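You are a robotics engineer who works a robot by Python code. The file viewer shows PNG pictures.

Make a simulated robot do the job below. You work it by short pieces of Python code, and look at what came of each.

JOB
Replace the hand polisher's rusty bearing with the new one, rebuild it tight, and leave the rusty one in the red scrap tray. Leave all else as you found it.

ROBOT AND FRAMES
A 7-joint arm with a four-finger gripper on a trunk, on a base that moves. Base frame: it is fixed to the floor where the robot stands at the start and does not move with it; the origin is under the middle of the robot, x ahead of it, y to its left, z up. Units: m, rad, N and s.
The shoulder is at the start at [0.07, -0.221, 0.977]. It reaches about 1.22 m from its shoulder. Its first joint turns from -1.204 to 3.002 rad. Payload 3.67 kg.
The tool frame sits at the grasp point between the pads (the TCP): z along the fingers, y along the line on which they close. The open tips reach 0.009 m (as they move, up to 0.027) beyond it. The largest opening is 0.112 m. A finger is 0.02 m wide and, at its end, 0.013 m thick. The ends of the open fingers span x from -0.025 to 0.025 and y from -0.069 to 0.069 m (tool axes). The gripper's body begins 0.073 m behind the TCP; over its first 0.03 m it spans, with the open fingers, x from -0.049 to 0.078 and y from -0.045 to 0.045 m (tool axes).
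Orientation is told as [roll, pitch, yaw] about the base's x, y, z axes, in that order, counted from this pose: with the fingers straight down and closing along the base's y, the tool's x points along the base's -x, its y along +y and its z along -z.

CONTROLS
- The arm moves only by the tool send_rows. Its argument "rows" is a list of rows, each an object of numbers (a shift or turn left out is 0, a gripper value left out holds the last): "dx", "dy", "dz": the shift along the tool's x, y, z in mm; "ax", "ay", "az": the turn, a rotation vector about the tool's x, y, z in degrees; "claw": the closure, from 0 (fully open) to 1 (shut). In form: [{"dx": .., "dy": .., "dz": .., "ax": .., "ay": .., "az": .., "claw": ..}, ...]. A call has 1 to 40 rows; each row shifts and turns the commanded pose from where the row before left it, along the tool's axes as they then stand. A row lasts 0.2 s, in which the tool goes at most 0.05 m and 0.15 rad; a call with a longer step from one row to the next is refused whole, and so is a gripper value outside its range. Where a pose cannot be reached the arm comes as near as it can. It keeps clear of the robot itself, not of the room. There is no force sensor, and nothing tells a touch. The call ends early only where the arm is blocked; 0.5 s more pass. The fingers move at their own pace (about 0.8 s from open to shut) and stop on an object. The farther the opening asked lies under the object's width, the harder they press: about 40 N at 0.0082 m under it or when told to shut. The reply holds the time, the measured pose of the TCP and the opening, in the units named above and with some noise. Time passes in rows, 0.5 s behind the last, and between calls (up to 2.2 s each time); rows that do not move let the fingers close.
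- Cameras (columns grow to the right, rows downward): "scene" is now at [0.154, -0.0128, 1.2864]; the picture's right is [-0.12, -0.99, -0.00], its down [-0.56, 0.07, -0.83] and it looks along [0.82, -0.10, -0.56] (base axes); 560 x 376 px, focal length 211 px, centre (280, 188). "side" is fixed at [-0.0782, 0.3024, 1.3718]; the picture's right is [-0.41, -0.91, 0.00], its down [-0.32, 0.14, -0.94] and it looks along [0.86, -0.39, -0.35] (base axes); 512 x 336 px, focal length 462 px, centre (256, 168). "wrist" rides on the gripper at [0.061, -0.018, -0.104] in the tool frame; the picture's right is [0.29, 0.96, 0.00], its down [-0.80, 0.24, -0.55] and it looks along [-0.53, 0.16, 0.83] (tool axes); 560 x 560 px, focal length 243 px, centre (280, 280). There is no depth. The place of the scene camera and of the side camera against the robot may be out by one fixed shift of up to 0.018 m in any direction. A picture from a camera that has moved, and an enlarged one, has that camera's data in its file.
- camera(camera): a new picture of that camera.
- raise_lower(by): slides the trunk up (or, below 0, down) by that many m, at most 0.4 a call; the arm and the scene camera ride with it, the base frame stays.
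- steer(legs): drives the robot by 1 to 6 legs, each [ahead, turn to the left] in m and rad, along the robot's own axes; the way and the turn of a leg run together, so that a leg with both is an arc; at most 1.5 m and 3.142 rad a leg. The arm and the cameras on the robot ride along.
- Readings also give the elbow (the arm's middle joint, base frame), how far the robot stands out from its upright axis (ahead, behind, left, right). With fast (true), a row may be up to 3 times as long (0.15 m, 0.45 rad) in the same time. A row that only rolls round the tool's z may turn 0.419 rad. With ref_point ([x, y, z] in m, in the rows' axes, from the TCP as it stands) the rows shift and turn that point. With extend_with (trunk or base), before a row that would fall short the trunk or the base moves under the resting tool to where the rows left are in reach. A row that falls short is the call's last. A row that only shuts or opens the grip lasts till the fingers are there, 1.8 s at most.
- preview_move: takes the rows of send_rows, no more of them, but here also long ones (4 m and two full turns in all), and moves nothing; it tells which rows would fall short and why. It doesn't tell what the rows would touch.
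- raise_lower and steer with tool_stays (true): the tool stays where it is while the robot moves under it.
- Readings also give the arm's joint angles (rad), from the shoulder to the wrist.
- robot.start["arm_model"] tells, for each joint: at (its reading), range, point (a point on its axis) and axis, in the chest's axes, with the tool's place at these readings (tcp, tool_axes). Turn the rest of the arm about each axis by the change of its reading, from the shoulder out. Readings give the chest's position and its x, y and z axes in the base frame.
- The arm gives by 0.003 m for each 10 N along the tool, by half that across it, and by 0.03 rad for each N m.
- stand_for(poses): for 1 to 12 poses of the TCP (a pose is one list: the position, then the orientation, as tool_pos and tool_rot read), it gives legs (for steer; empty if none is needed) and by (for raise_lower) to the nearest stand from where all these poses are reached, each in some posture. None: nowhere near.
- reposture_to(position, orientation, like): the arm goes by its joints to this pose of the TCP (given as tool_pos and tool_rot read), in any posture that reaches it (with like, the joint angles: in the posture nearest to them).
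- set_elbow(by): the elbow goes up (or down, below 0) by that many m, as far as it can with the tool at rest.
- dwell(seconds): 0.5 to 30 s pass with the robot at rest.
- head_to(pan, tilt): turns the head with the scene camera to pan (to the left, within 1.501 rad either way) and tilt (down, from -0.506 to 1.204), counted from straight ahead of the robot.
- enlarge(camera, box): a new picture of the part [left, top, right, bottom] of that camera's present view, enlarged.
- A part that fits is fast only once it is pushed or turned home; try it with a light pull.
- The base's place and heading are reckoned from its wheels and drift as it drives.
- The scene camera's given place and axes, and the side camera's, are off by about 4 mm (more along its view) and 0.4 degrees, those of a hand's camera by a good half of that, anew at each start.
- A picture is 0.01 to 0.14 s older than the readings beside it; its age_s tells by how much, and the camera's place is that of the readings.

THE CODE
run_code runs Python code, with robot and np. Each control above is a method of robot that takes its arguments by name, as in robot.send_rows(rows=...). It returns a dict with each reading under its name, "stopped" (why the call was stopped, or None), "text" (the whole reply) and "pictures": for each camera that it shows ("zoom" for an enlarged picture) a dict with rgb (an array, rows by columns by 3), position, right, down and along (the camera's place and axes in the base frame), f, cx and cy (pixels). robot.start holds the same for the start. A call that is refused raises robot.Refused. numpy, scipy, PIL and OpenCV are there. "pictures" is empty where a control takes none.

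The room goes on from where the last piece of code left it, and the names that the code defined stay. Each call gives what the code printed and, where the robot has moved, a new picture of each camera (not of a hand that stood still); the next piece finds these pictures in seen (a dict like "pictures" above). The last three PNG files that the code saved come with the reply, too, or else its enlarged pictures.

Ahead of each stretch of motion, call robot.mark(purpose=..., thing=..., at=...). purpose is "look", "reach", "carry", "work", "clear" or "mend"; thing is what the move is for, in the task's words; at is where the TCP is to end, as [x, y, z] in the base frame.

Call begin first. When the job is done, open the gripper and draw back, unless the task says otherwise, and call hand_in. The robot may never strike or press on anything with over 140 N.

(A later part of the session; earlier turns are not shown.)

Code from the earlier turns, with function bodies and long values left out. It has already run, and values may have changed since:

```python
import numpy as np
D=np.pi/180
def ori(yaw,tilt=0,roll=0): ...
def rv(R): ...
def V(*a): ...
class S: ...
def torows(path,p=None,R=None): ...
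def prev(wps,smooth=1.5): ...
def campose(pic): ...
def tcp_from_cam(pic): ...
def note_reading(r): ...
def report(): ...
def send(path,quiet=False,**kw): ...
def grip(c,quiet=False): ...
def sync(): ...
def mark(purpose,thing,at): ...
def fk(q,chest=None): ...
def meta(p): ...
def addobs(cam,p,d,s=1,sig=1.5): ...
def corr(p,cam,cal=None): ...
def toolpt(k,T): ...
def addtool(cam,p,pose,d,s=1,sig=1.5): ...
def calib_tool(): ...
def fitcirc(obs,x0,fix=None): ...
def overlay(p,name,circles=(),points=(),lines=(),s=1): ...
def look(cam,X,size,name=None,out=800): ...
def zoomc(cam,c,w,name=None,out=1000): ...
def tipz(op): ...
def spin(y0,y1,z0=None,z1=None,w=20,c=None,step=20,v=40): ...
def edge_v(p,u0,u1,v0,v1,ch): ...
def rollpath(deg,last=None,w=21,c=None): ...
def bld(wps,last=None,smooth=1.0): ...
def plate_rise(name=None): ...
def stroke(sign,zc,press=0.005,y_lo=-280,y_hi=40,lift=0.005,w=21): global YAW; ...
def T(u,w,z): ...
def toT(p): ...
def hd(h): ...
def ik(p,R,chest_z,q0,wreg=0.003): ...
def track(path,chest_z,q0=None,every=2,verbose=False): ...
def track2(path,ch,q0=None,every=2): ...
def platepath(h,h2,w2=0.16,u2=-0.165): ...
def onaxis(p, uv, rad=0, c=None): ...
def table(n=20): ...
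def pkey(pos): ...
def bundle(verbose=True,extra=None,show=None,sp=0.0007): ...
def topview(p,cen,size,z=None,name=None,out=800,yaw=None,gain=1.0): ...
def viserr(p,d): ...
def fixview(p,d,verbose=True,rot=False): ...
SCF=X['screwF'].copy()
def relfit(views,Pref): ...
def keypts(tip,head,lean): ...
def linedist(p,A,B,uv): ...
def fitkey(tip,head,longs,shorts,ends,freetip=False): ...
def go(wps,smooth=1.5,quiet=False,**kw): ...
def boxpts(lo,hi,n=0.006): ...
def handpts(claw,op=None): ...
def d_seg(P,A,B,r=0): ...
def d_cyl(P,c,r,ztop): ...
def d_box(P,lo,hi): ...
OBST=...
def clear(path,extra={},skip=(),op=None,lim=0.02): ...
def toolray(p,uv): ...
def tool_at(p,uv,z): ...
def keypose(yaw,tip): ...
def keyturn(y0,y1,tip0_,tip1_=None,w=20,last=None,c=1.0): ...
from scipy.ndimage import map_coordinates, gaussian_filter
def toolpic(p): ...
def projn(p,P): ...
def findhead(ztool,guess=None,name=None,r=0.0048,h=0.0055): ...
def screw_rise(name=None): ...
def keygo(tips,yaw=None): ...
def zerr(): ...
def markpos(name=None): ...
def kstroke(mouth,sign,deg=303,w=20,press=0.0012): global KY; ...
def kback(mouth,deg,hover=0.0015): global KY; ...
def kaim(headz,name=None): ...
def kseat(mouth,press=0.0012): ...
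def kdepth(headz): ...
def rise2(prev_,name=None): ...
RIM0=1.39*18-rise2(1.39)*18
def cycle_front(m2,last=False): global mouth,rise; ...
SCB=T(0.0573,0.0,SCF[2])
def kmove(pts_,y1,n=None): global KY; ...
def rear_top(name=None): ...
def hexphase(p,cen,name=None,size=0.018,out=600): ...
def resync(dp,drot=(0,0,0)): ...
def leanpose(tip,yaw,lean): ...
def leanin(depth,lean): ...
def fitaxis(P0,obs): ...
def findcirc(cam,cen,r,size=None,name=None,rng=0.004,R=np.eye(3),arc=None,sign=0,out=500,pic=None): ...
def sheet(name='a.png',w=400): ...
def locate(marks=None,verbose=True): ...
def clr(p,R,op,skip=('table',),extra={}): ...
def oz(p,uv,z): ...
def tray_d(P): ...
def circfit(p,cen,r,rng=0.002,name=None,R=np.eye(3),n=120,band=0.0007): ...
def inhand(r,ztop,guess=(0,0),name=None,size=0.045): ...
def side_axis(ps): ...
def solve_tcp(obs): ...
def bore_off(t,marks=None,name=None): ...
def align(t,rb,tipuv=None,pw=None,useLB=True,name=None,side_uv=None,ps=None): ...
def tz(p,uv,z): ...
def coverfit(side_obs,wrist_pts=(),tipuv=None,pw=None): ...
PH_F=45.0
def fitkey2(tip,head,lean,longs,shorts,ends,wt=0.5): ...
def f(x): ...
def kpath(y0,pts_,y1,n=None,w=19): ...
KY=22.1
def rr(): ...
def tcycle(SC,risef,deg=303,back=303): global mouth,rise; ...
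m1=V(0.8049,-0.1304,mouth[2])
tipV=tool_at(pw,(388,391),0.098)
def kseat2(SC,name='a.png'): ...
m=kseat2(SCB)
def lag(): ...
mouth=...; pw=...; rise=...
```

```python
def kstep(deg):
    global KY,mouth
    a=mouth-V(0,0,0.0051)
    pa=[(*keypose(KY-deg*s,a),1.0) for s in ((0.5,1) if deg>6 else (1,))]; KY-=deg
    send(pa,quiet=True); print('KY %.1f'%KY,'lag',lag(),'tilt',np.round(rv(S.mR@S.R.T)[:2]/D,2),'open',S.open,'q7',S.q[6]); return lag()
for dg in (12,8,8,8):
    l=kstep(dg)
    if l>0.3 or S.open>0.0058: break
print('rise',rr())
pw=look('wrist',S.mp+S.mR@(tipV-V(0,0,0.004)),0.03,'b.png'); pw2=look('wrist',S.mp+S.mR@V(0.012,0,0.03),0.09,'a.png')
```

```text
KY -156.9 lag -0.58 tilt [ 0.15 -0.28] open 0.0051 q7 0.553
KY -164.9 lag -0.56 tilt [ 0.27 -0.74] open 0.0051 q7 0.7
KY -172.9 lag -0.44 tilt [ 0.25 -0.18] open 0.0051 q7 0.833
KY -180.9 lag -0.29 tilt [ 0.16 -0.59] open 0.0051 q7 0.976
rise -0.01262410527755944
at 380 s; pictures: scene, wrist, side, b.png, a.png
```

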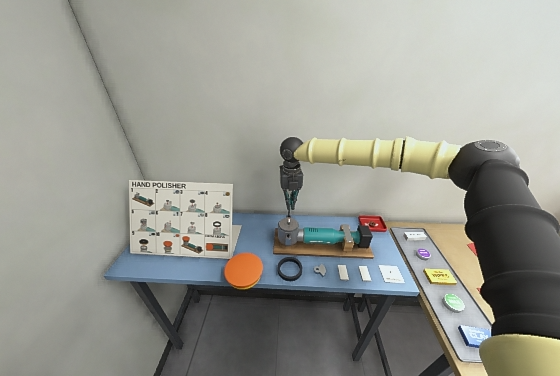

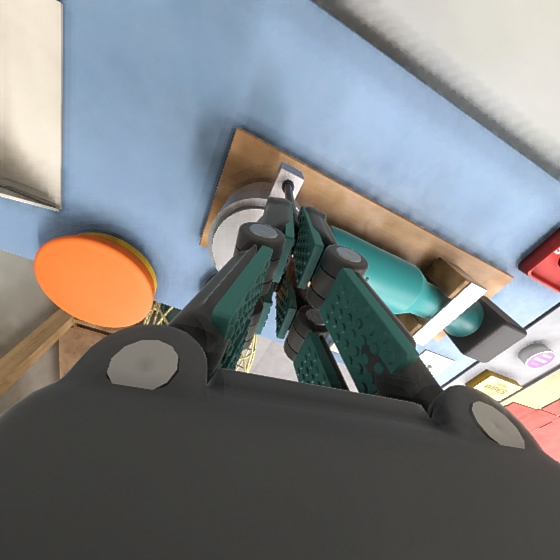

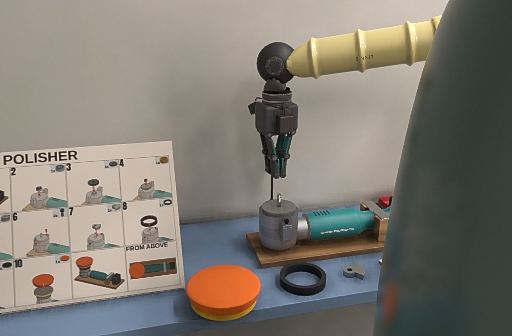

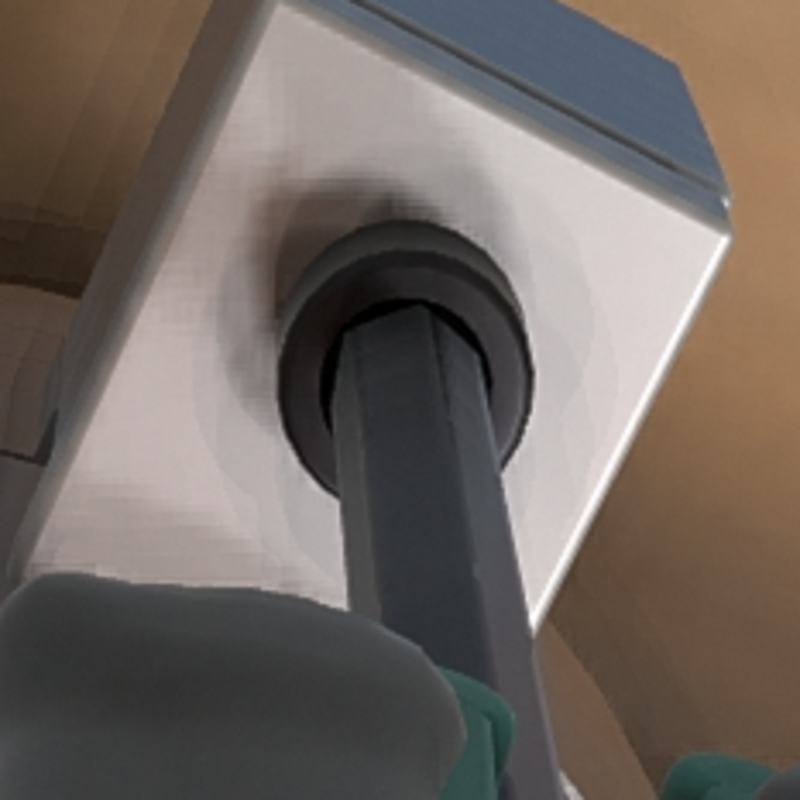

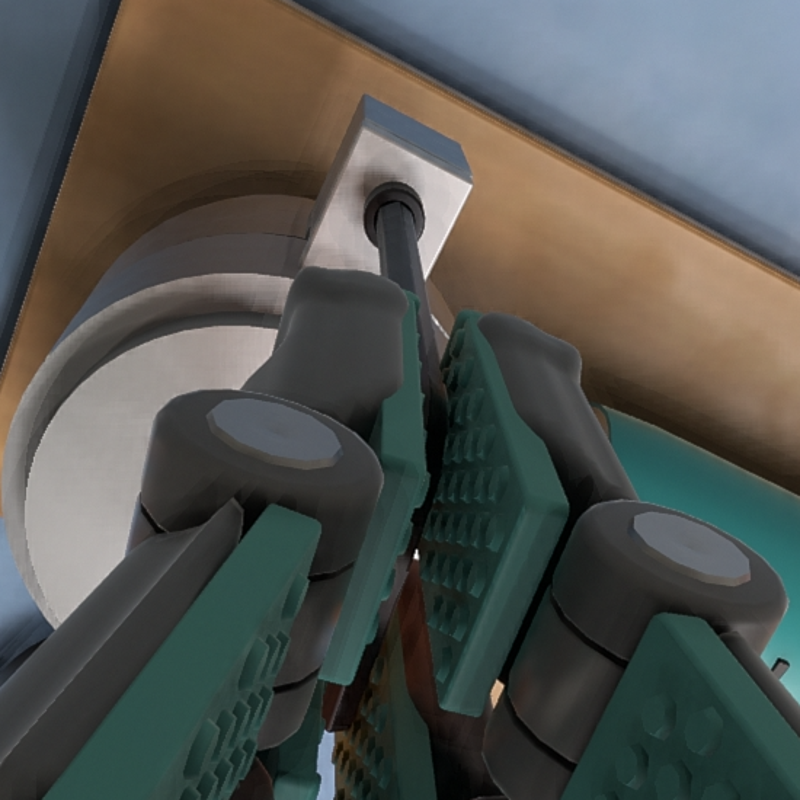

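```python
for dg in (8,8,8,8):
    l=kstep(dg)
    if l>0.5 or S.open>0.0058: break
print('rise',rr())
pw=look('wrist',S.mp+S.mR@(tipV-V(0,0,0.004)),0.03,'b.png'); pw2=look('wrist',S.mp+S.mR@V(0.012,0,0.03),0.09,'a.png')
```

```text
KY -188.9 lag -0.23 tilt [ 0.21 -0.1 ] open 0.0051 q7 1.115
KY -196.9 lag 0.04 tilt [ 0.26 -0.5 ] open 0.0051 q7 1.253
KY -204.9 lag 0.08 tilt [ 0.36 -0.21] open 0.0051 q7 1.391
KY -212.9 lag 0.67 tilt [ 0.38 -0.27] open 0.0051 q7 1.52
rise -0.018795293410327003
at 383 s; pictures: scene, wrist, side, b.png, a.png
```

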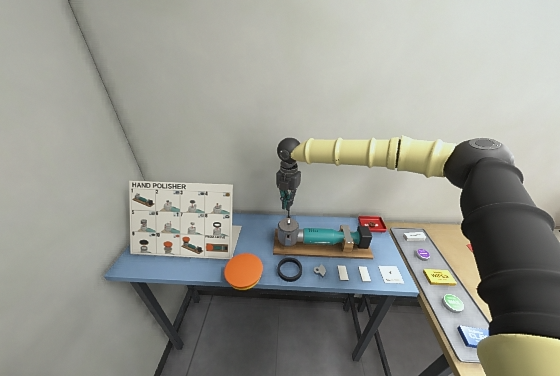

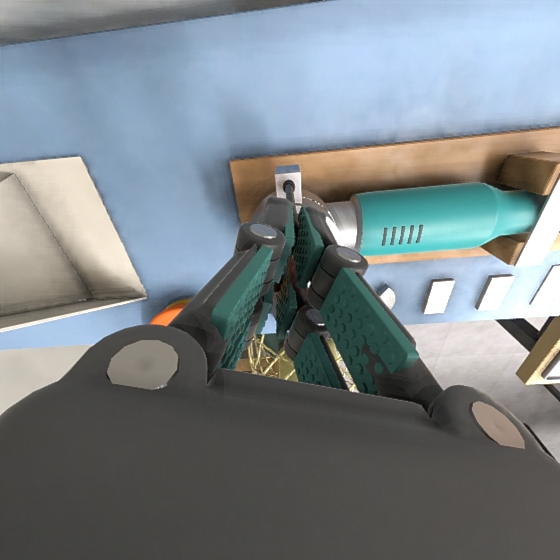

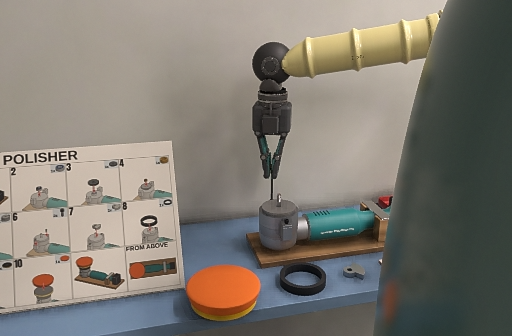

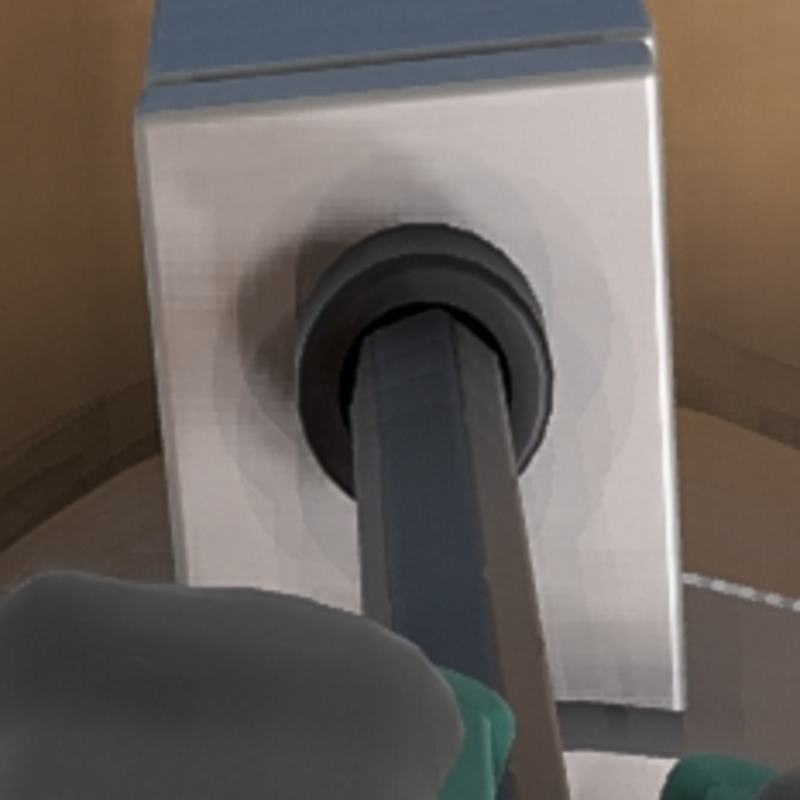

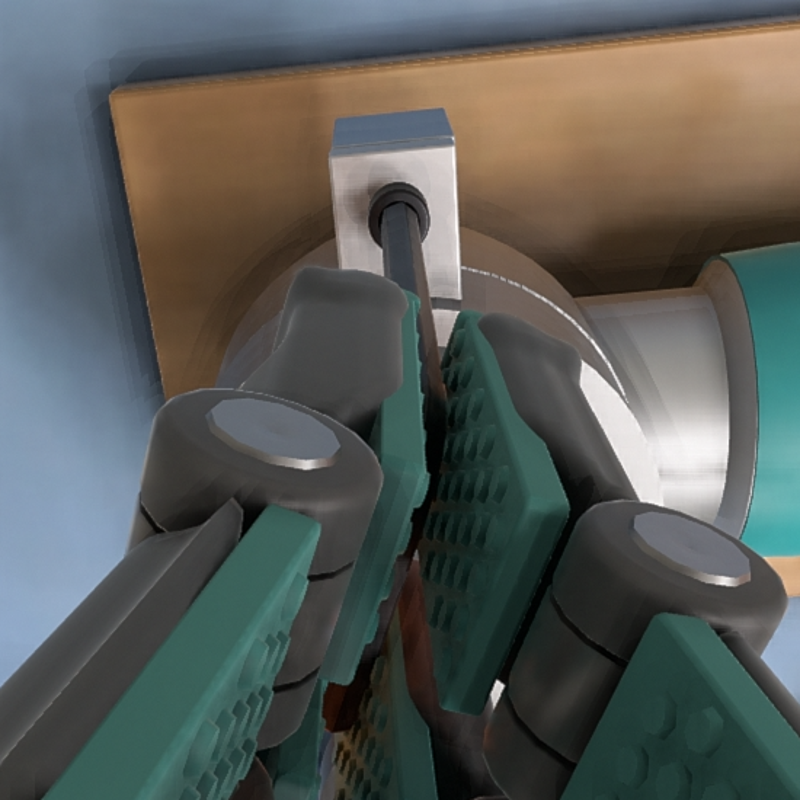

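```python
for dg in (4,4,4):
    l=kstep(dg)
    if l>1.3 or S.open>0.0057: break
print('rise',rr())
pw=look('wrist',S.mp+S.mR@(tipV-V(0,0,0.004)),0.03,'b.png'); pw2=look('wrist',S.mp+S.mR@V(0.012,0,0.03),0.09,'a.png')
```

```text
KY -216.9 lag 0.65 tilt [ 0.31 -0.45] open 0.0051 q7 1.592
KY -220.9 lag 0.66 tilt [ 0.51 -0.5 ] open 0.0051 q7 1.66
KY -224.9 lag 0.56 tilt [ 0.43 -0.27] open 0.0051 q7 1.731
rise -0.015668832635133582
at 385 s; pictures: scene, wrist, side, b.png, a.png
```

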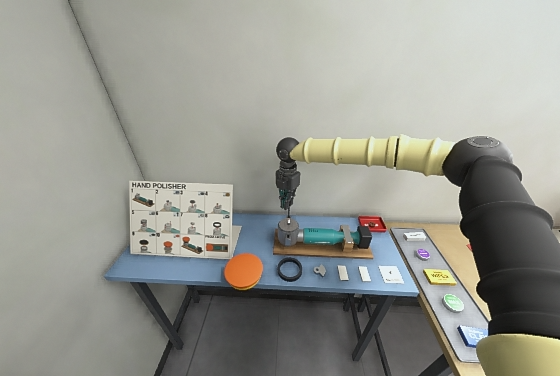

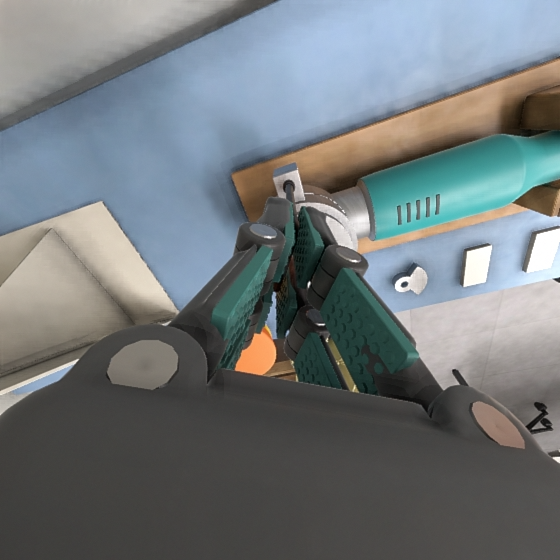

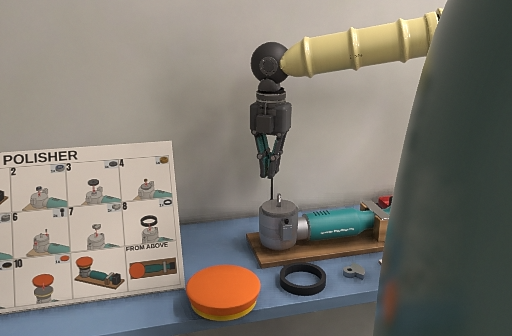

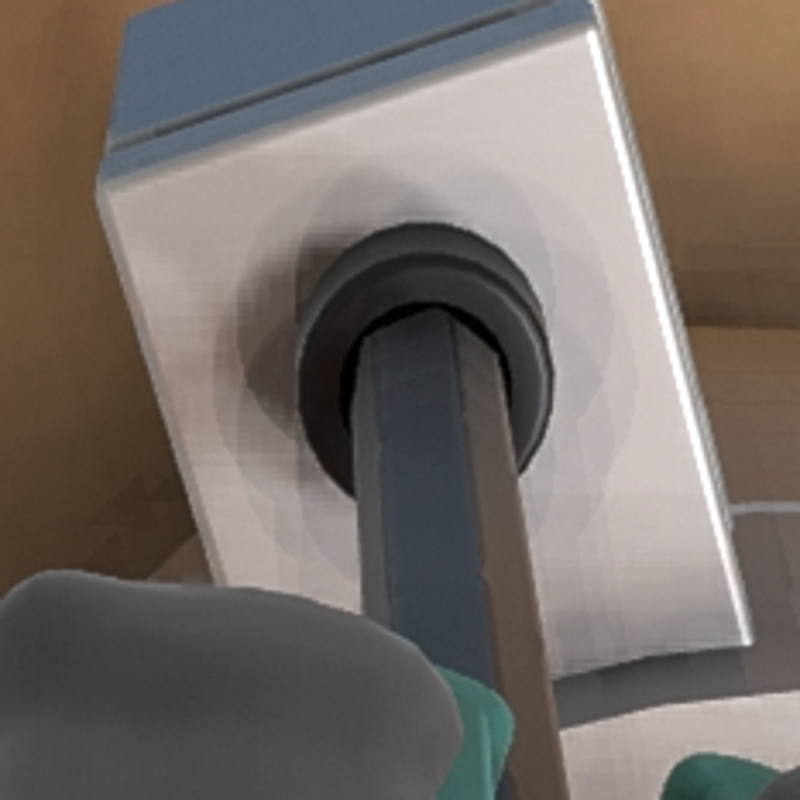

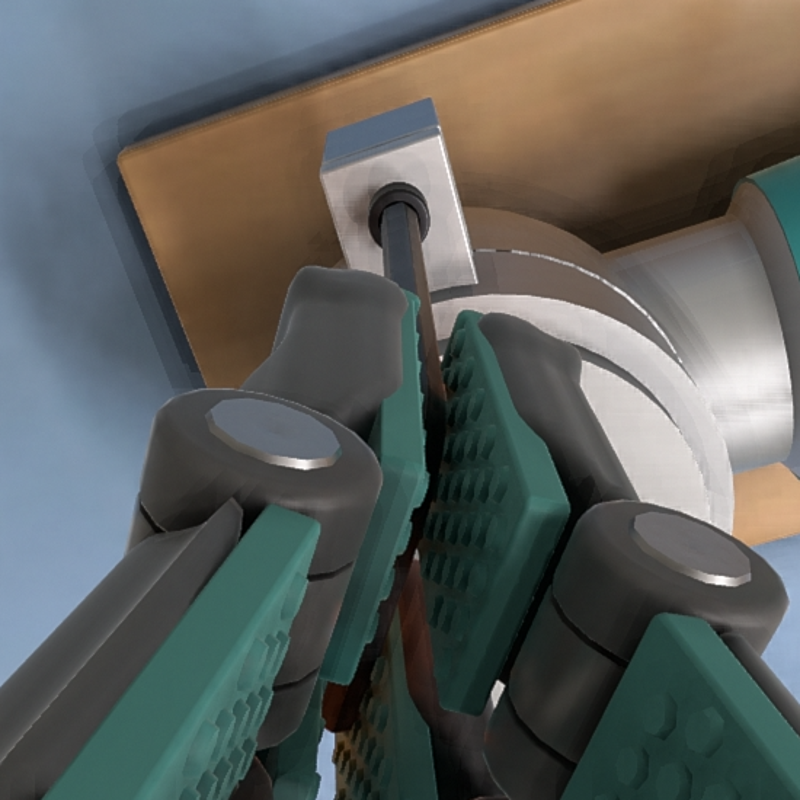

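```python
cur=S.p+S.R@tipV
pa=[(*keypose(KY+3,cur+V(0,0,0.0008)),1.0)]; KY+=3
pa+=keygo([cur+V(0,0,z) for z in (0.003,0.007,0.014)])
hov=SCF+V(0,0,0.003+0.0025+0.003)
pts_=[cur+V(0,0,0.014),cur+V(0,0,0.026),T(0.035,-0.032,0.95),T(-0.035,-0.032,0.95),hov+V(0,0,0.014),hov+V(0,0,0.003)]
path=pa+kpath(KY,pts_,PH_F)+keygo([hov],PH_F)
tips=np.array([p+R@tipV for p,R,c_ in path]); print(len(path),{k:round(float(f(tips[4:]).min())*1000,1) for k,f in OBST.items() if f(tips[4:]).min()<0.03})
m=clear(path,op=0.005); txt=robot.preview_move(rows=torows(path))['text']; print(txt)
if 'every row' in txt:
    mark('carry','hex key',path[-1][0])
    send(path,fast=True); KY=PH_F; print('rear',rr())
    pw=look('wrist',S.mp+S.mR@tipV,0.02,'b.png'); ps=look('side',SCF+V(0,0,0.005),0.04,'c.png'); print(markpos())
    pr=look('wrist',SCB,0.025); topview(pr,SCB,0.018,name='a.png',out=500,gain=2.5)
```

```text
24 {'head': 12.2, 'spindle': 27.4, 'lugs': 5.2}
clearance mm {} of 24
every row is in reach
t 390.4 stopped None | meas [ 0.7052 -0.0986  1.022 ] rpy [ 0.46 -0.24 44.55] | meas-cmd mm [ 0.83  0.48 -4.68] deg [ 0.5   0.15 -0.45] | open 0.0051 
   q [ 1.698  0.677  1.422  1.831  1.655  1.475 -2.777] elbow [0.4726, -0.5199, 1.2858] chest z 1.2364 base [-0.023, 0.0029, -0.001]
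rear -0.027462386197869466
(0.971, 68.51691909219154)
at 390 s; pictures: scene, wrist, side, b.png, c.png, a.png
```

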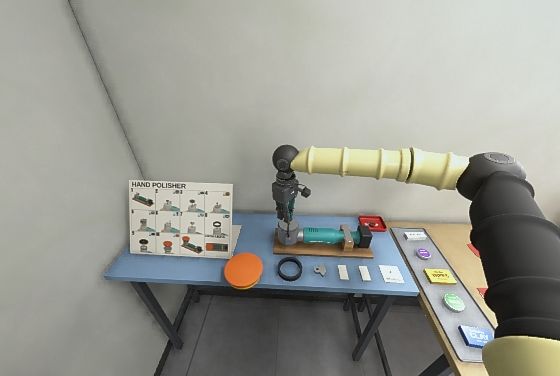

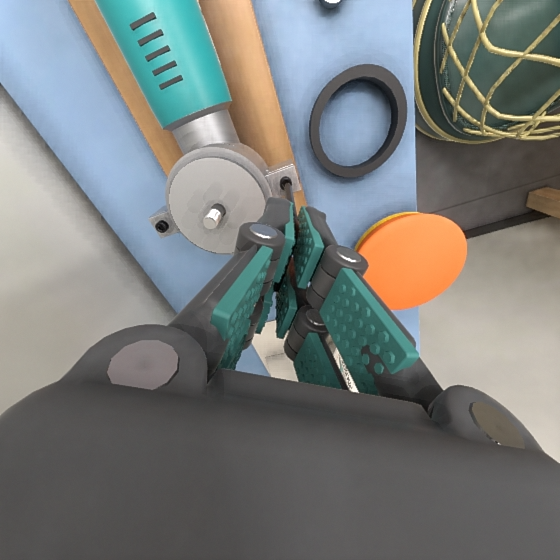

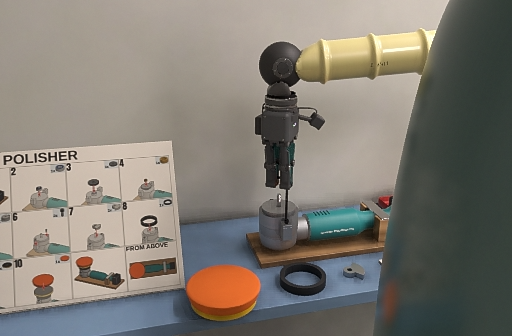

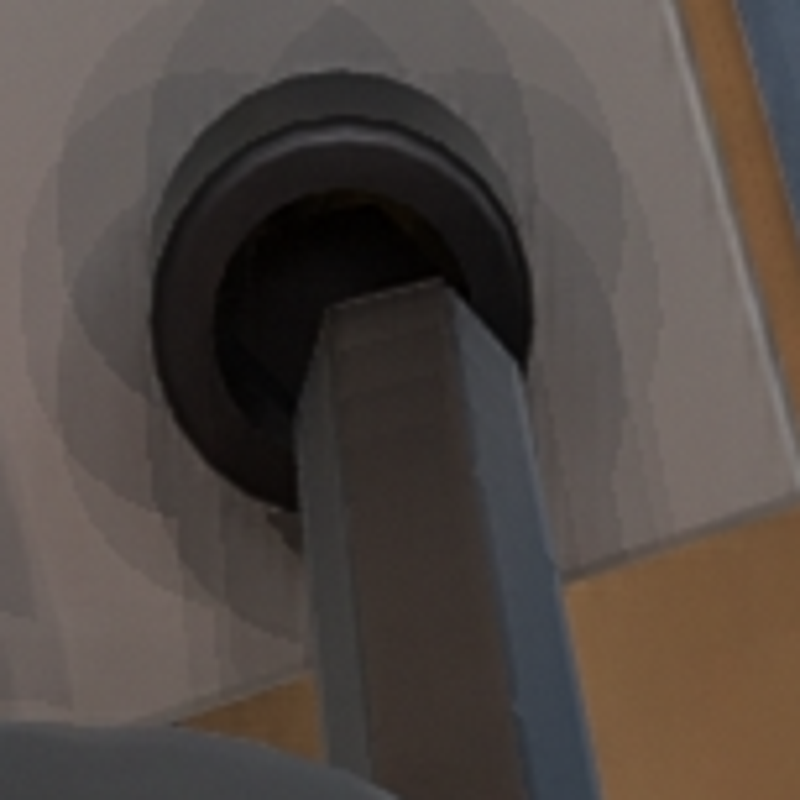

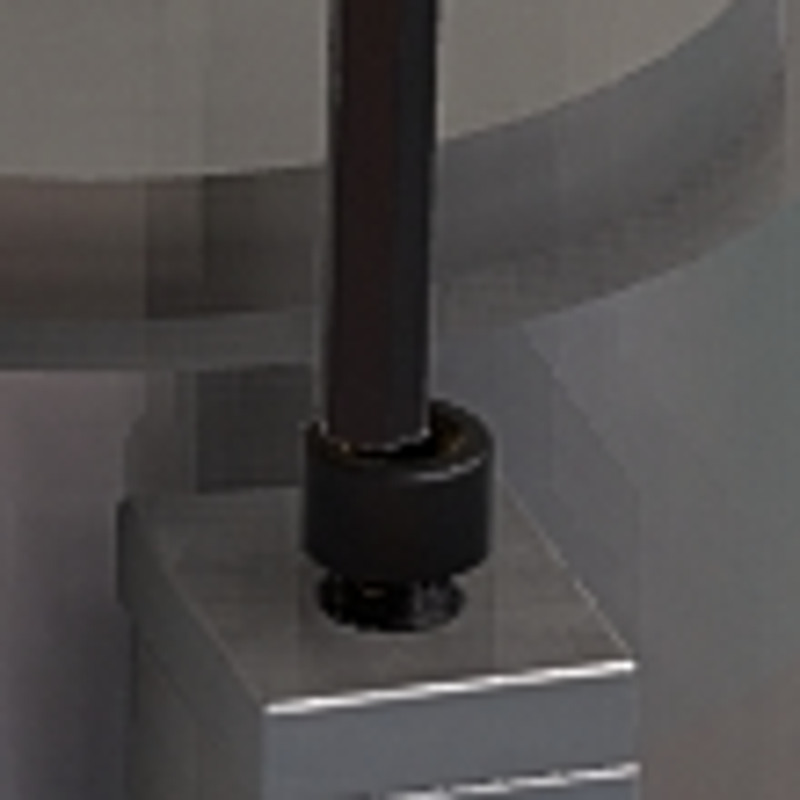

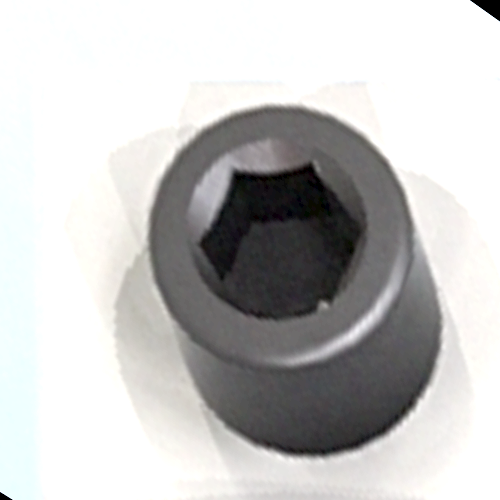

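```python
tipV=tool_at(pw,(406,390),0.098); print(tipV)
rise=3.0
m1,sc,gap=kaim(SCF[2]+rise/1000,'a.png')
cur=S.p+S.R@tipV
mark('work','front cover screw',keypose(KY,m1-V(0,0,0.005))[0])
send(keygo([cur+V(0,0,0.0012),cur+(m1-cur)*V(0.8,0.8,0)+V(0,0,0.0016)]),quiet=True)
def fr():
    p=look('side',SCF,0.03,None,600); g=np.asarray(p['rgb']).astype(float).mean(2)[:,335:365].mean(1)
    hp=g-gaussian_filter(g,8); c=int(322-(rise-0.4)*18); lo=c-16; i=np.argmax(hp[lo:c+16])+lo
    return (RIM0-i)/18
m=kseat2(SCF)
print('front',fr())
ps=look('side',SCF+V(0,0,0.005),0.04,'c.png'); pw=look('wrist',S.mp+S.mR@(tipV-V(0,0,0.004)),0.03,'b.png')
```

```text
[ 0.0168 -0.0002  0.098 ]
head in tool [17.9 -2.2 98.3] score 0.56 k -1
gap 0.30 mark 69 lateral [ 1.11 -2.02] mouth [ 0.6933 -0.1135  0.9284]
head in tool [ 16.9   -0.63 100.1 ] score 0.56 k -2
gap 2.10 mark 83 lateral [ 0.11 -0.45] mouth [ 0.6934 -0.1135  0.9282]
head in tool [16.71  0.08 98.6 ] score 0.55 k -1
gap 0.60 mark 86 lateral [-0.07  0.26] mouth [ 0.6932 -0.1132  0.9283]
depth 4.60
front 2.612222222222221
at 393 s; pictures: scene, wrist, side, a.png, c.png, b.png
```

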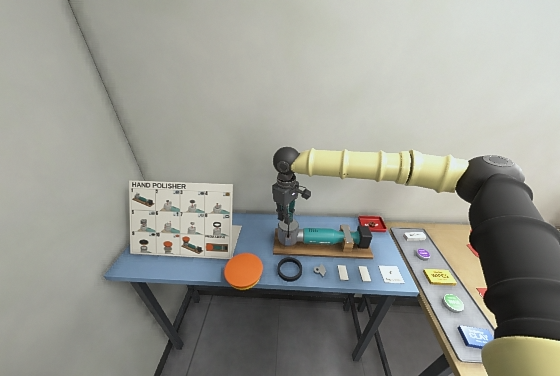

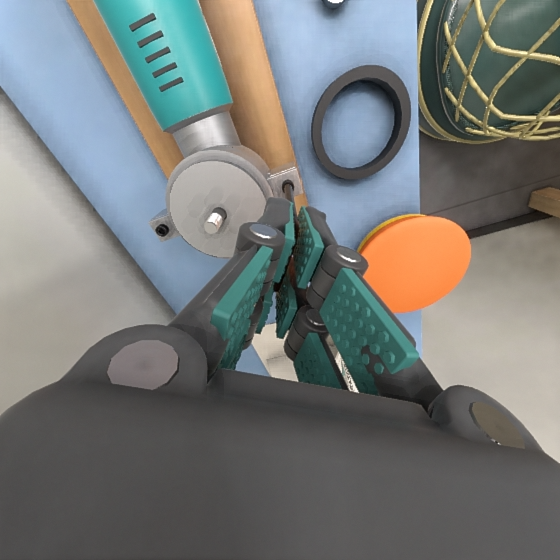

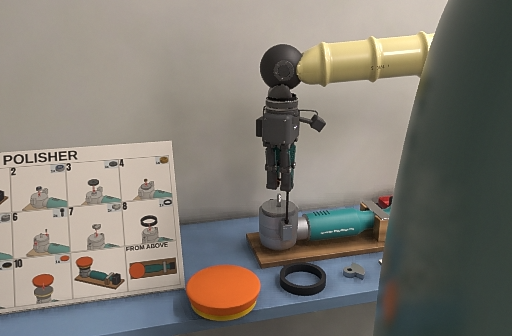

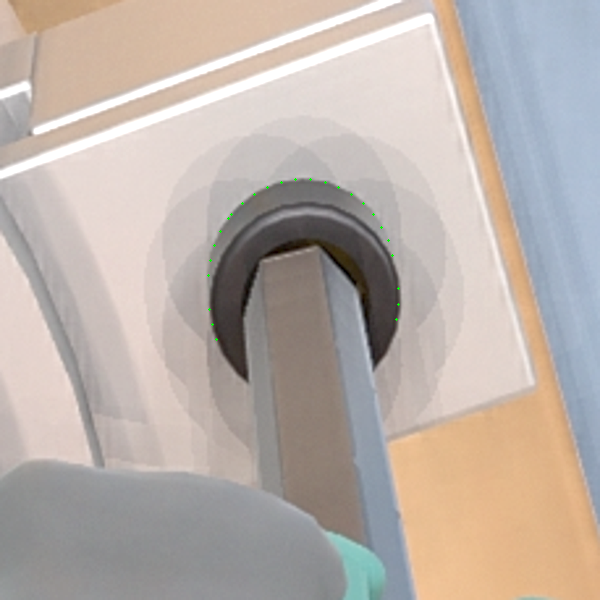

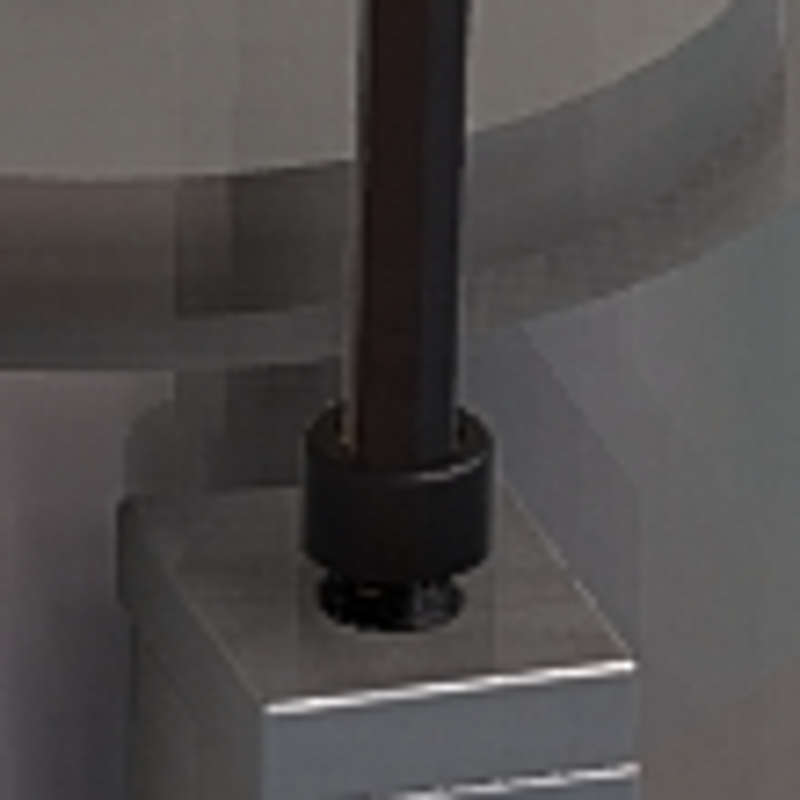

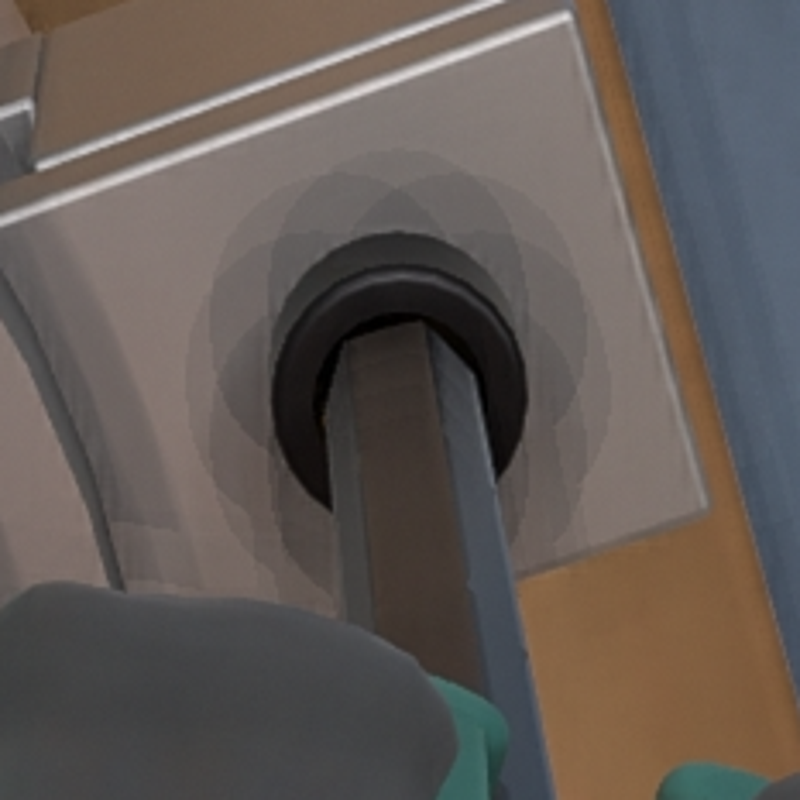

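```python
def front_rise():
    "rise of the front head above tight, from its lower edge and the shank gap being irrelevant: template on the head's right flank"
    p=look('side',SCF,0.03,None,600); g=np.asarray(p['rgb']).astype(float).mean(2)
    col=gaussian_filter(g[:,372:384].mean(1),1.0); bg=col[120:180].mean(); dk=col[300:330].mean(); th=(bg+dk)/2
    i=np.where(col[150:]<th)[0].min()+150; return i-(th-col[i])/(col[i-1]-col[i]+1e-6)
F3=front_rise(); print(F3)
fr2=lambda:3.0-(front_rise()-F3)/18.2
mouth=kstroke(m,-1,303,press=0.002); r2=fr2(); print('rise',r2,'depth',kdepth(SCF[2]+r2/1000)*1000); d_=rise-r2; rise=r2
for i in range(2):
    if not 0.7<d_<0.97: break
    kback(mouth,303,hover=0.002)
    m=kseat2(SCF)
    if m is None: break
    mouth=kstroke(m,-1,303,press=0.002); r2=fr2(); print('rise',r2,'KY',KY); d_=rise-r2; rise=r2
ps=look('side',SCF+V(0,0,0.005),0.04,'c.png')
```

```text
228.39296118114552
stroke True lag -0.69 open 0.0051 zerr [-2.9 -2.6 -4.2]
rise 2.1797739352087007 depth 4.8797739352087754
head in tool [16.63 -0.7  99.12] score 0.60 k -2
gap 1.12 mark 75 lateral [-0.16 -0.53] mouth [ 0.6937 -0.1137  0.9283]
head in tool [16.48  0.21 99.02] score 0.59 k -1
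gap 1.02 mark 76 lateral [-0.31  0.39] mouth [ 0.6934 -0.1131  0.928 ]
depth 4.68
stroke True lag -0.57 open 0.0051 zerr [-3.3 -1.9 -3.6]
rise 1.4161589994904866 KY -258.0
head in tool [16.83  1.39 99.38] score 0.63 k 0
gap 1.38 mark 72 lateral [0.04 1.56] mouth [ 0.6923 -0.1123  0.9278]
head in tool [16.3  -0.05 98.18] score 0.64 k -1
gap 0.18 mark 87 lateral [-0.49  0.13] mouth [ 0.693  -0.1123  0.9283]
depth 4.42
stroke True lag -1.06 open 0.0051 zerr [-4.3 -2.3 -4.3]
rise 0.7727683949413846 KY -258.0
at 416 s; pictures: scene, wrist, side, a.png, c.png
```

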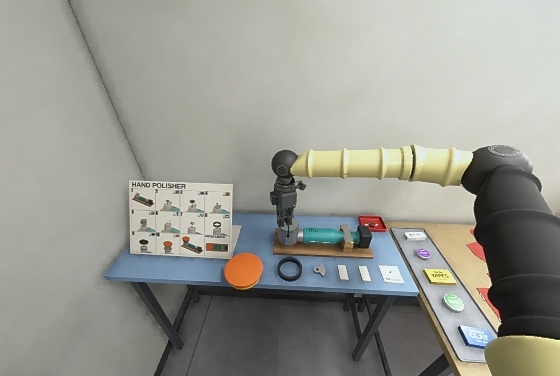

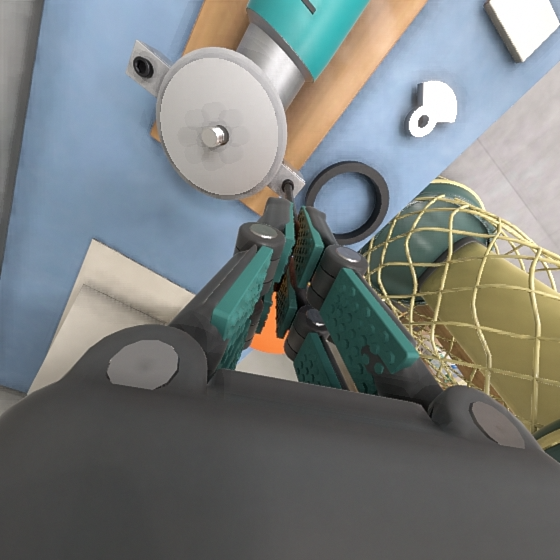

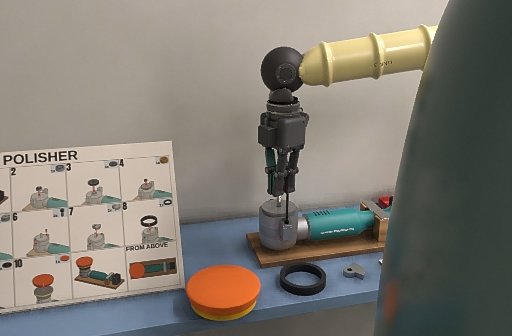

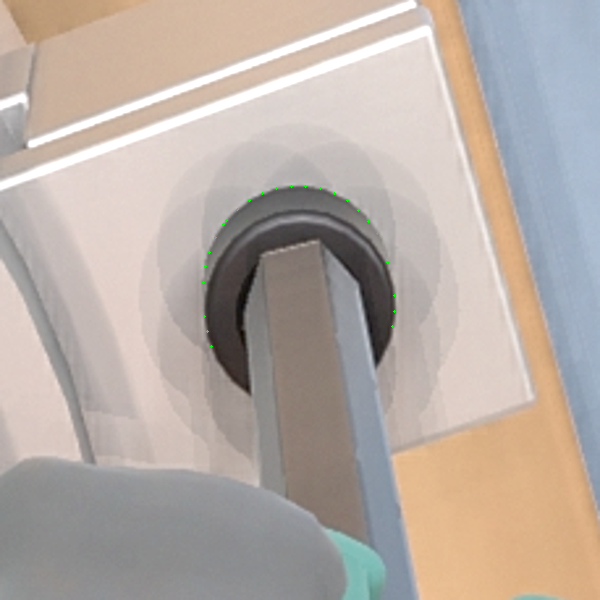

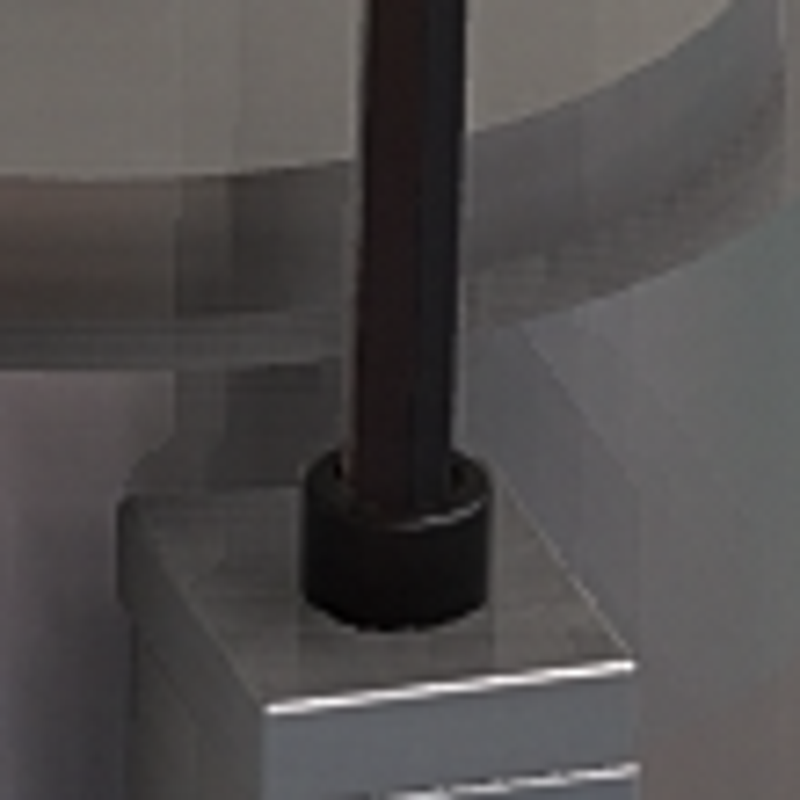

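```python
rise=0.5
kback(mouth,243,hover=0.003); print(KY,zerr(),mouth)
ps=look('side',SCF+V(0,0,0.005),0.04,'c.png'); pw=look('wrist',S.mp+S.mR@tipV,0.02,'b.png')
try: print(markpos('a.png'))
except Exception as e: print(e)
```

```text
-15.0 [-5.6 -5.6 -6.6] [ 0.6929 -0.1124  0.9274]
(0.9675, 15.152973838768986)
at 419 s; pictures: scene, wrist, side, c.png, b.png, a.png
```

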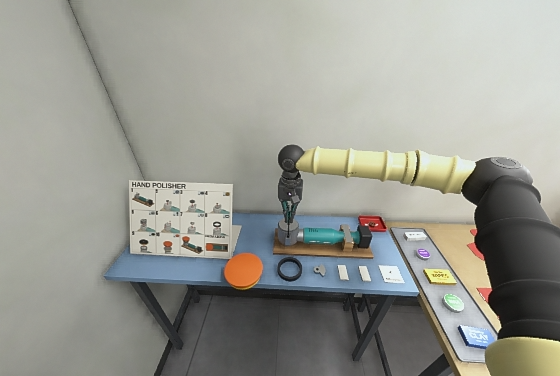

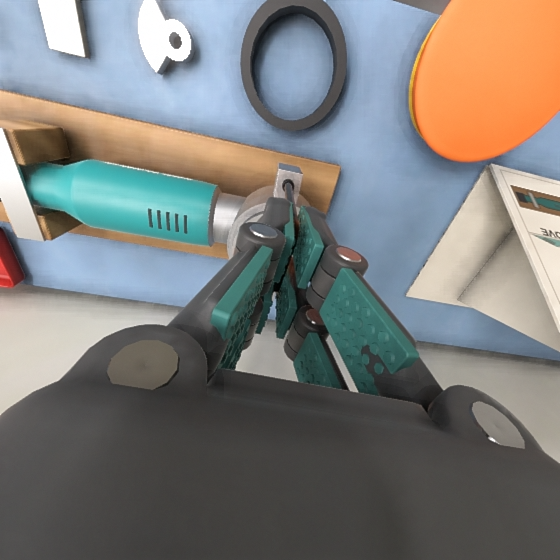

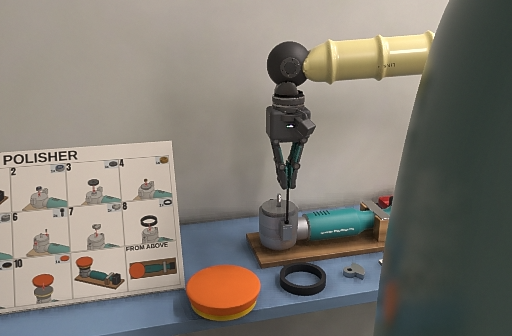

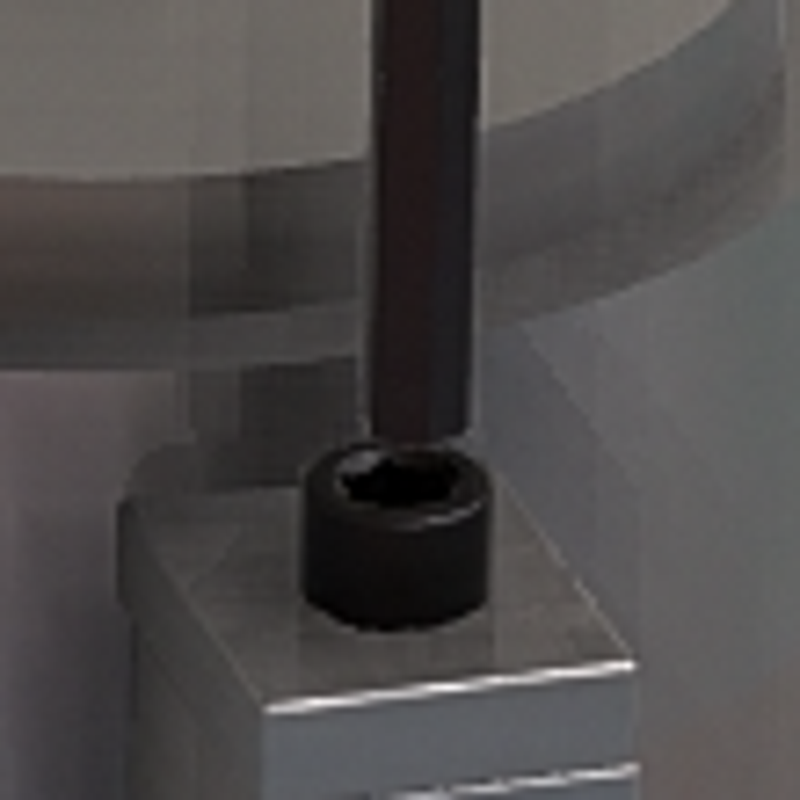

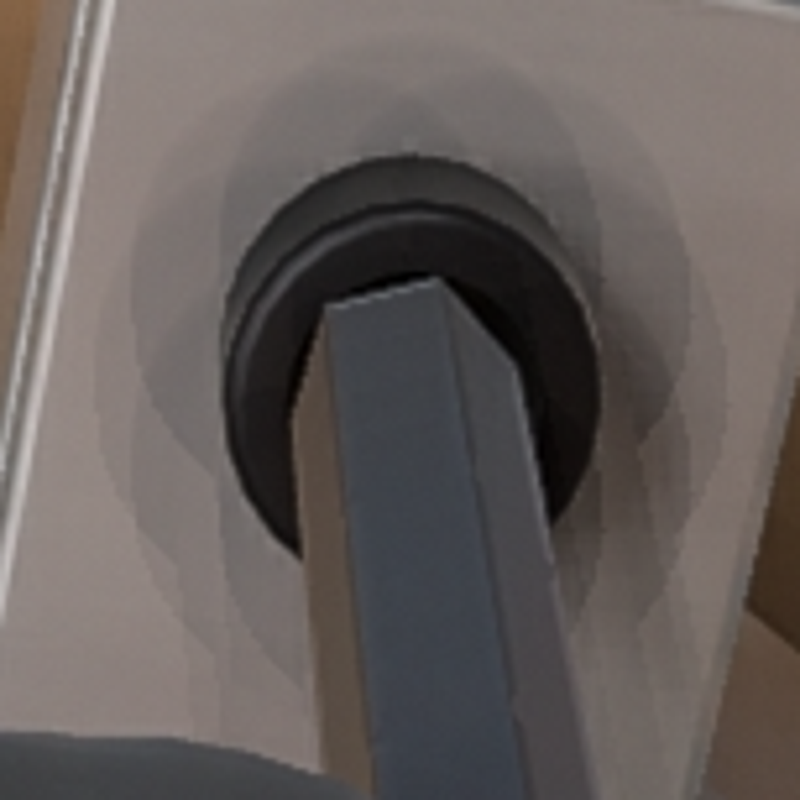

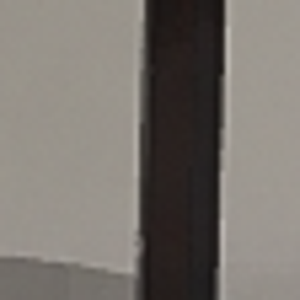

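```python
tipV=tool_at(pw,(404,388),0.098); print(tipV)
gap=0.0028
c_,sc=findhead(tipV[2]+gap); cur=S.p+S.R@tipV; m1=S.p+S.R@(c_+V(0.0001,-0.0001,0))
mid=cur+(m1-cur)*V(0.6,0.6,0); mid[2]=m1[2]+0.0008
send(keygo([(cur+mid)/2,mid]),quiet=True)
ps=look('side',SCF+V(0,0,0.005),0.04,'c.png')
c_,sc=findhead(tipV[2]+0.0007,name='a.png'); print((c_-tipV)*1000)
```

```text
[ 0.0171 -0.0002  0.098 ]
head in tool [ 16.32   0.32 100.8 ] score 0.63 k -1
head in tool [16.9   0.74 98.7 ] score 0.63 k -1
[-0.1971  0.9286  0.7   ]
at 420 s; pictures: scene, wrist, side, c.png, a.png
```

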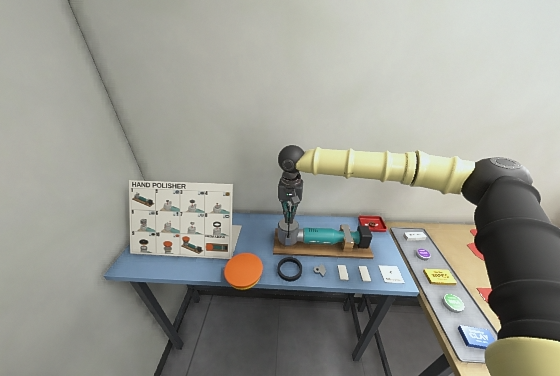

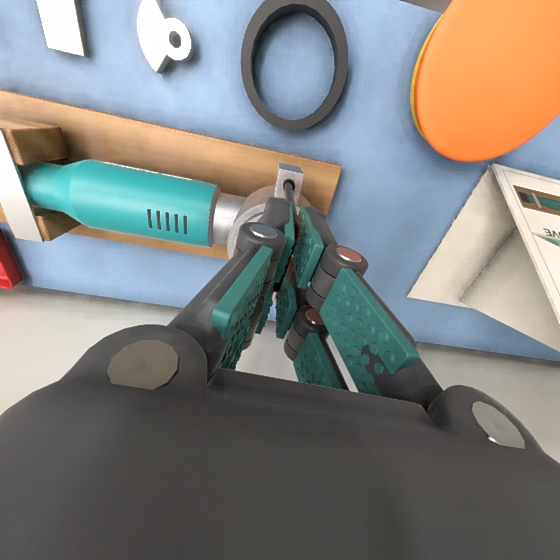

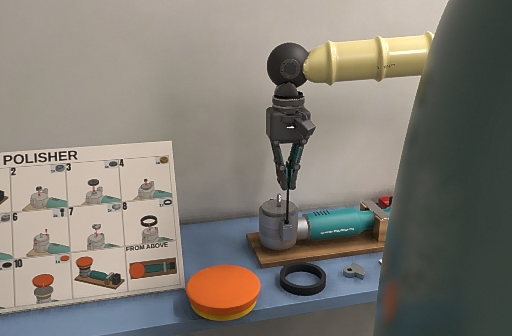

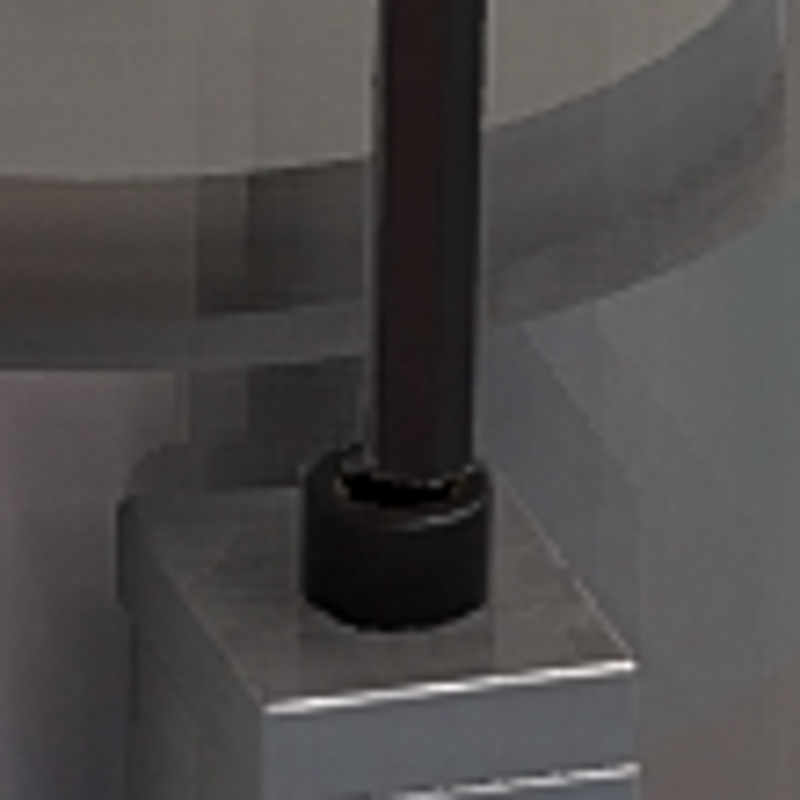

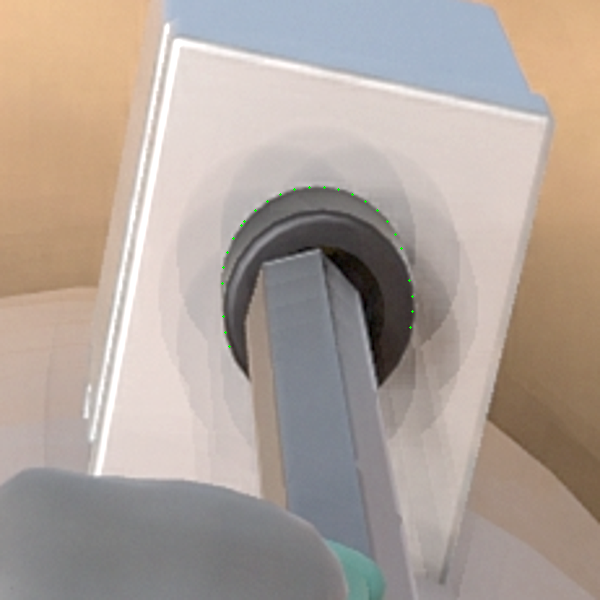

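```python
cur=S.p+S.R@tipV; m=cur+S.R@V(-0.0002,0.00085,0.001)
send(keygo([m+V(0,0,0.0009),m+V(0,0,0.0003),m-V(0,0,0.0006),m-V(0,0,0.002),m-V(0,0,0.0037),m-V(0,0,0.0053)]),quiet=True)
print(zerr())
ps=look('side',SCF+V(0,0,0.005),0.04,'c.png'); c_,sc=findhead(tipV[2]-0.004,name='a.png'); print((c_-tipV)*1000)
```

```text
[-4.1 -3.7 -4.9]
head in tool [17.29 -0.44 94.  ] score 0.63 k -1
[ 0.2013 -0.2478 -4.    ]
at 422 s; pictures: scene, wrist, side, c.png, a.png
```

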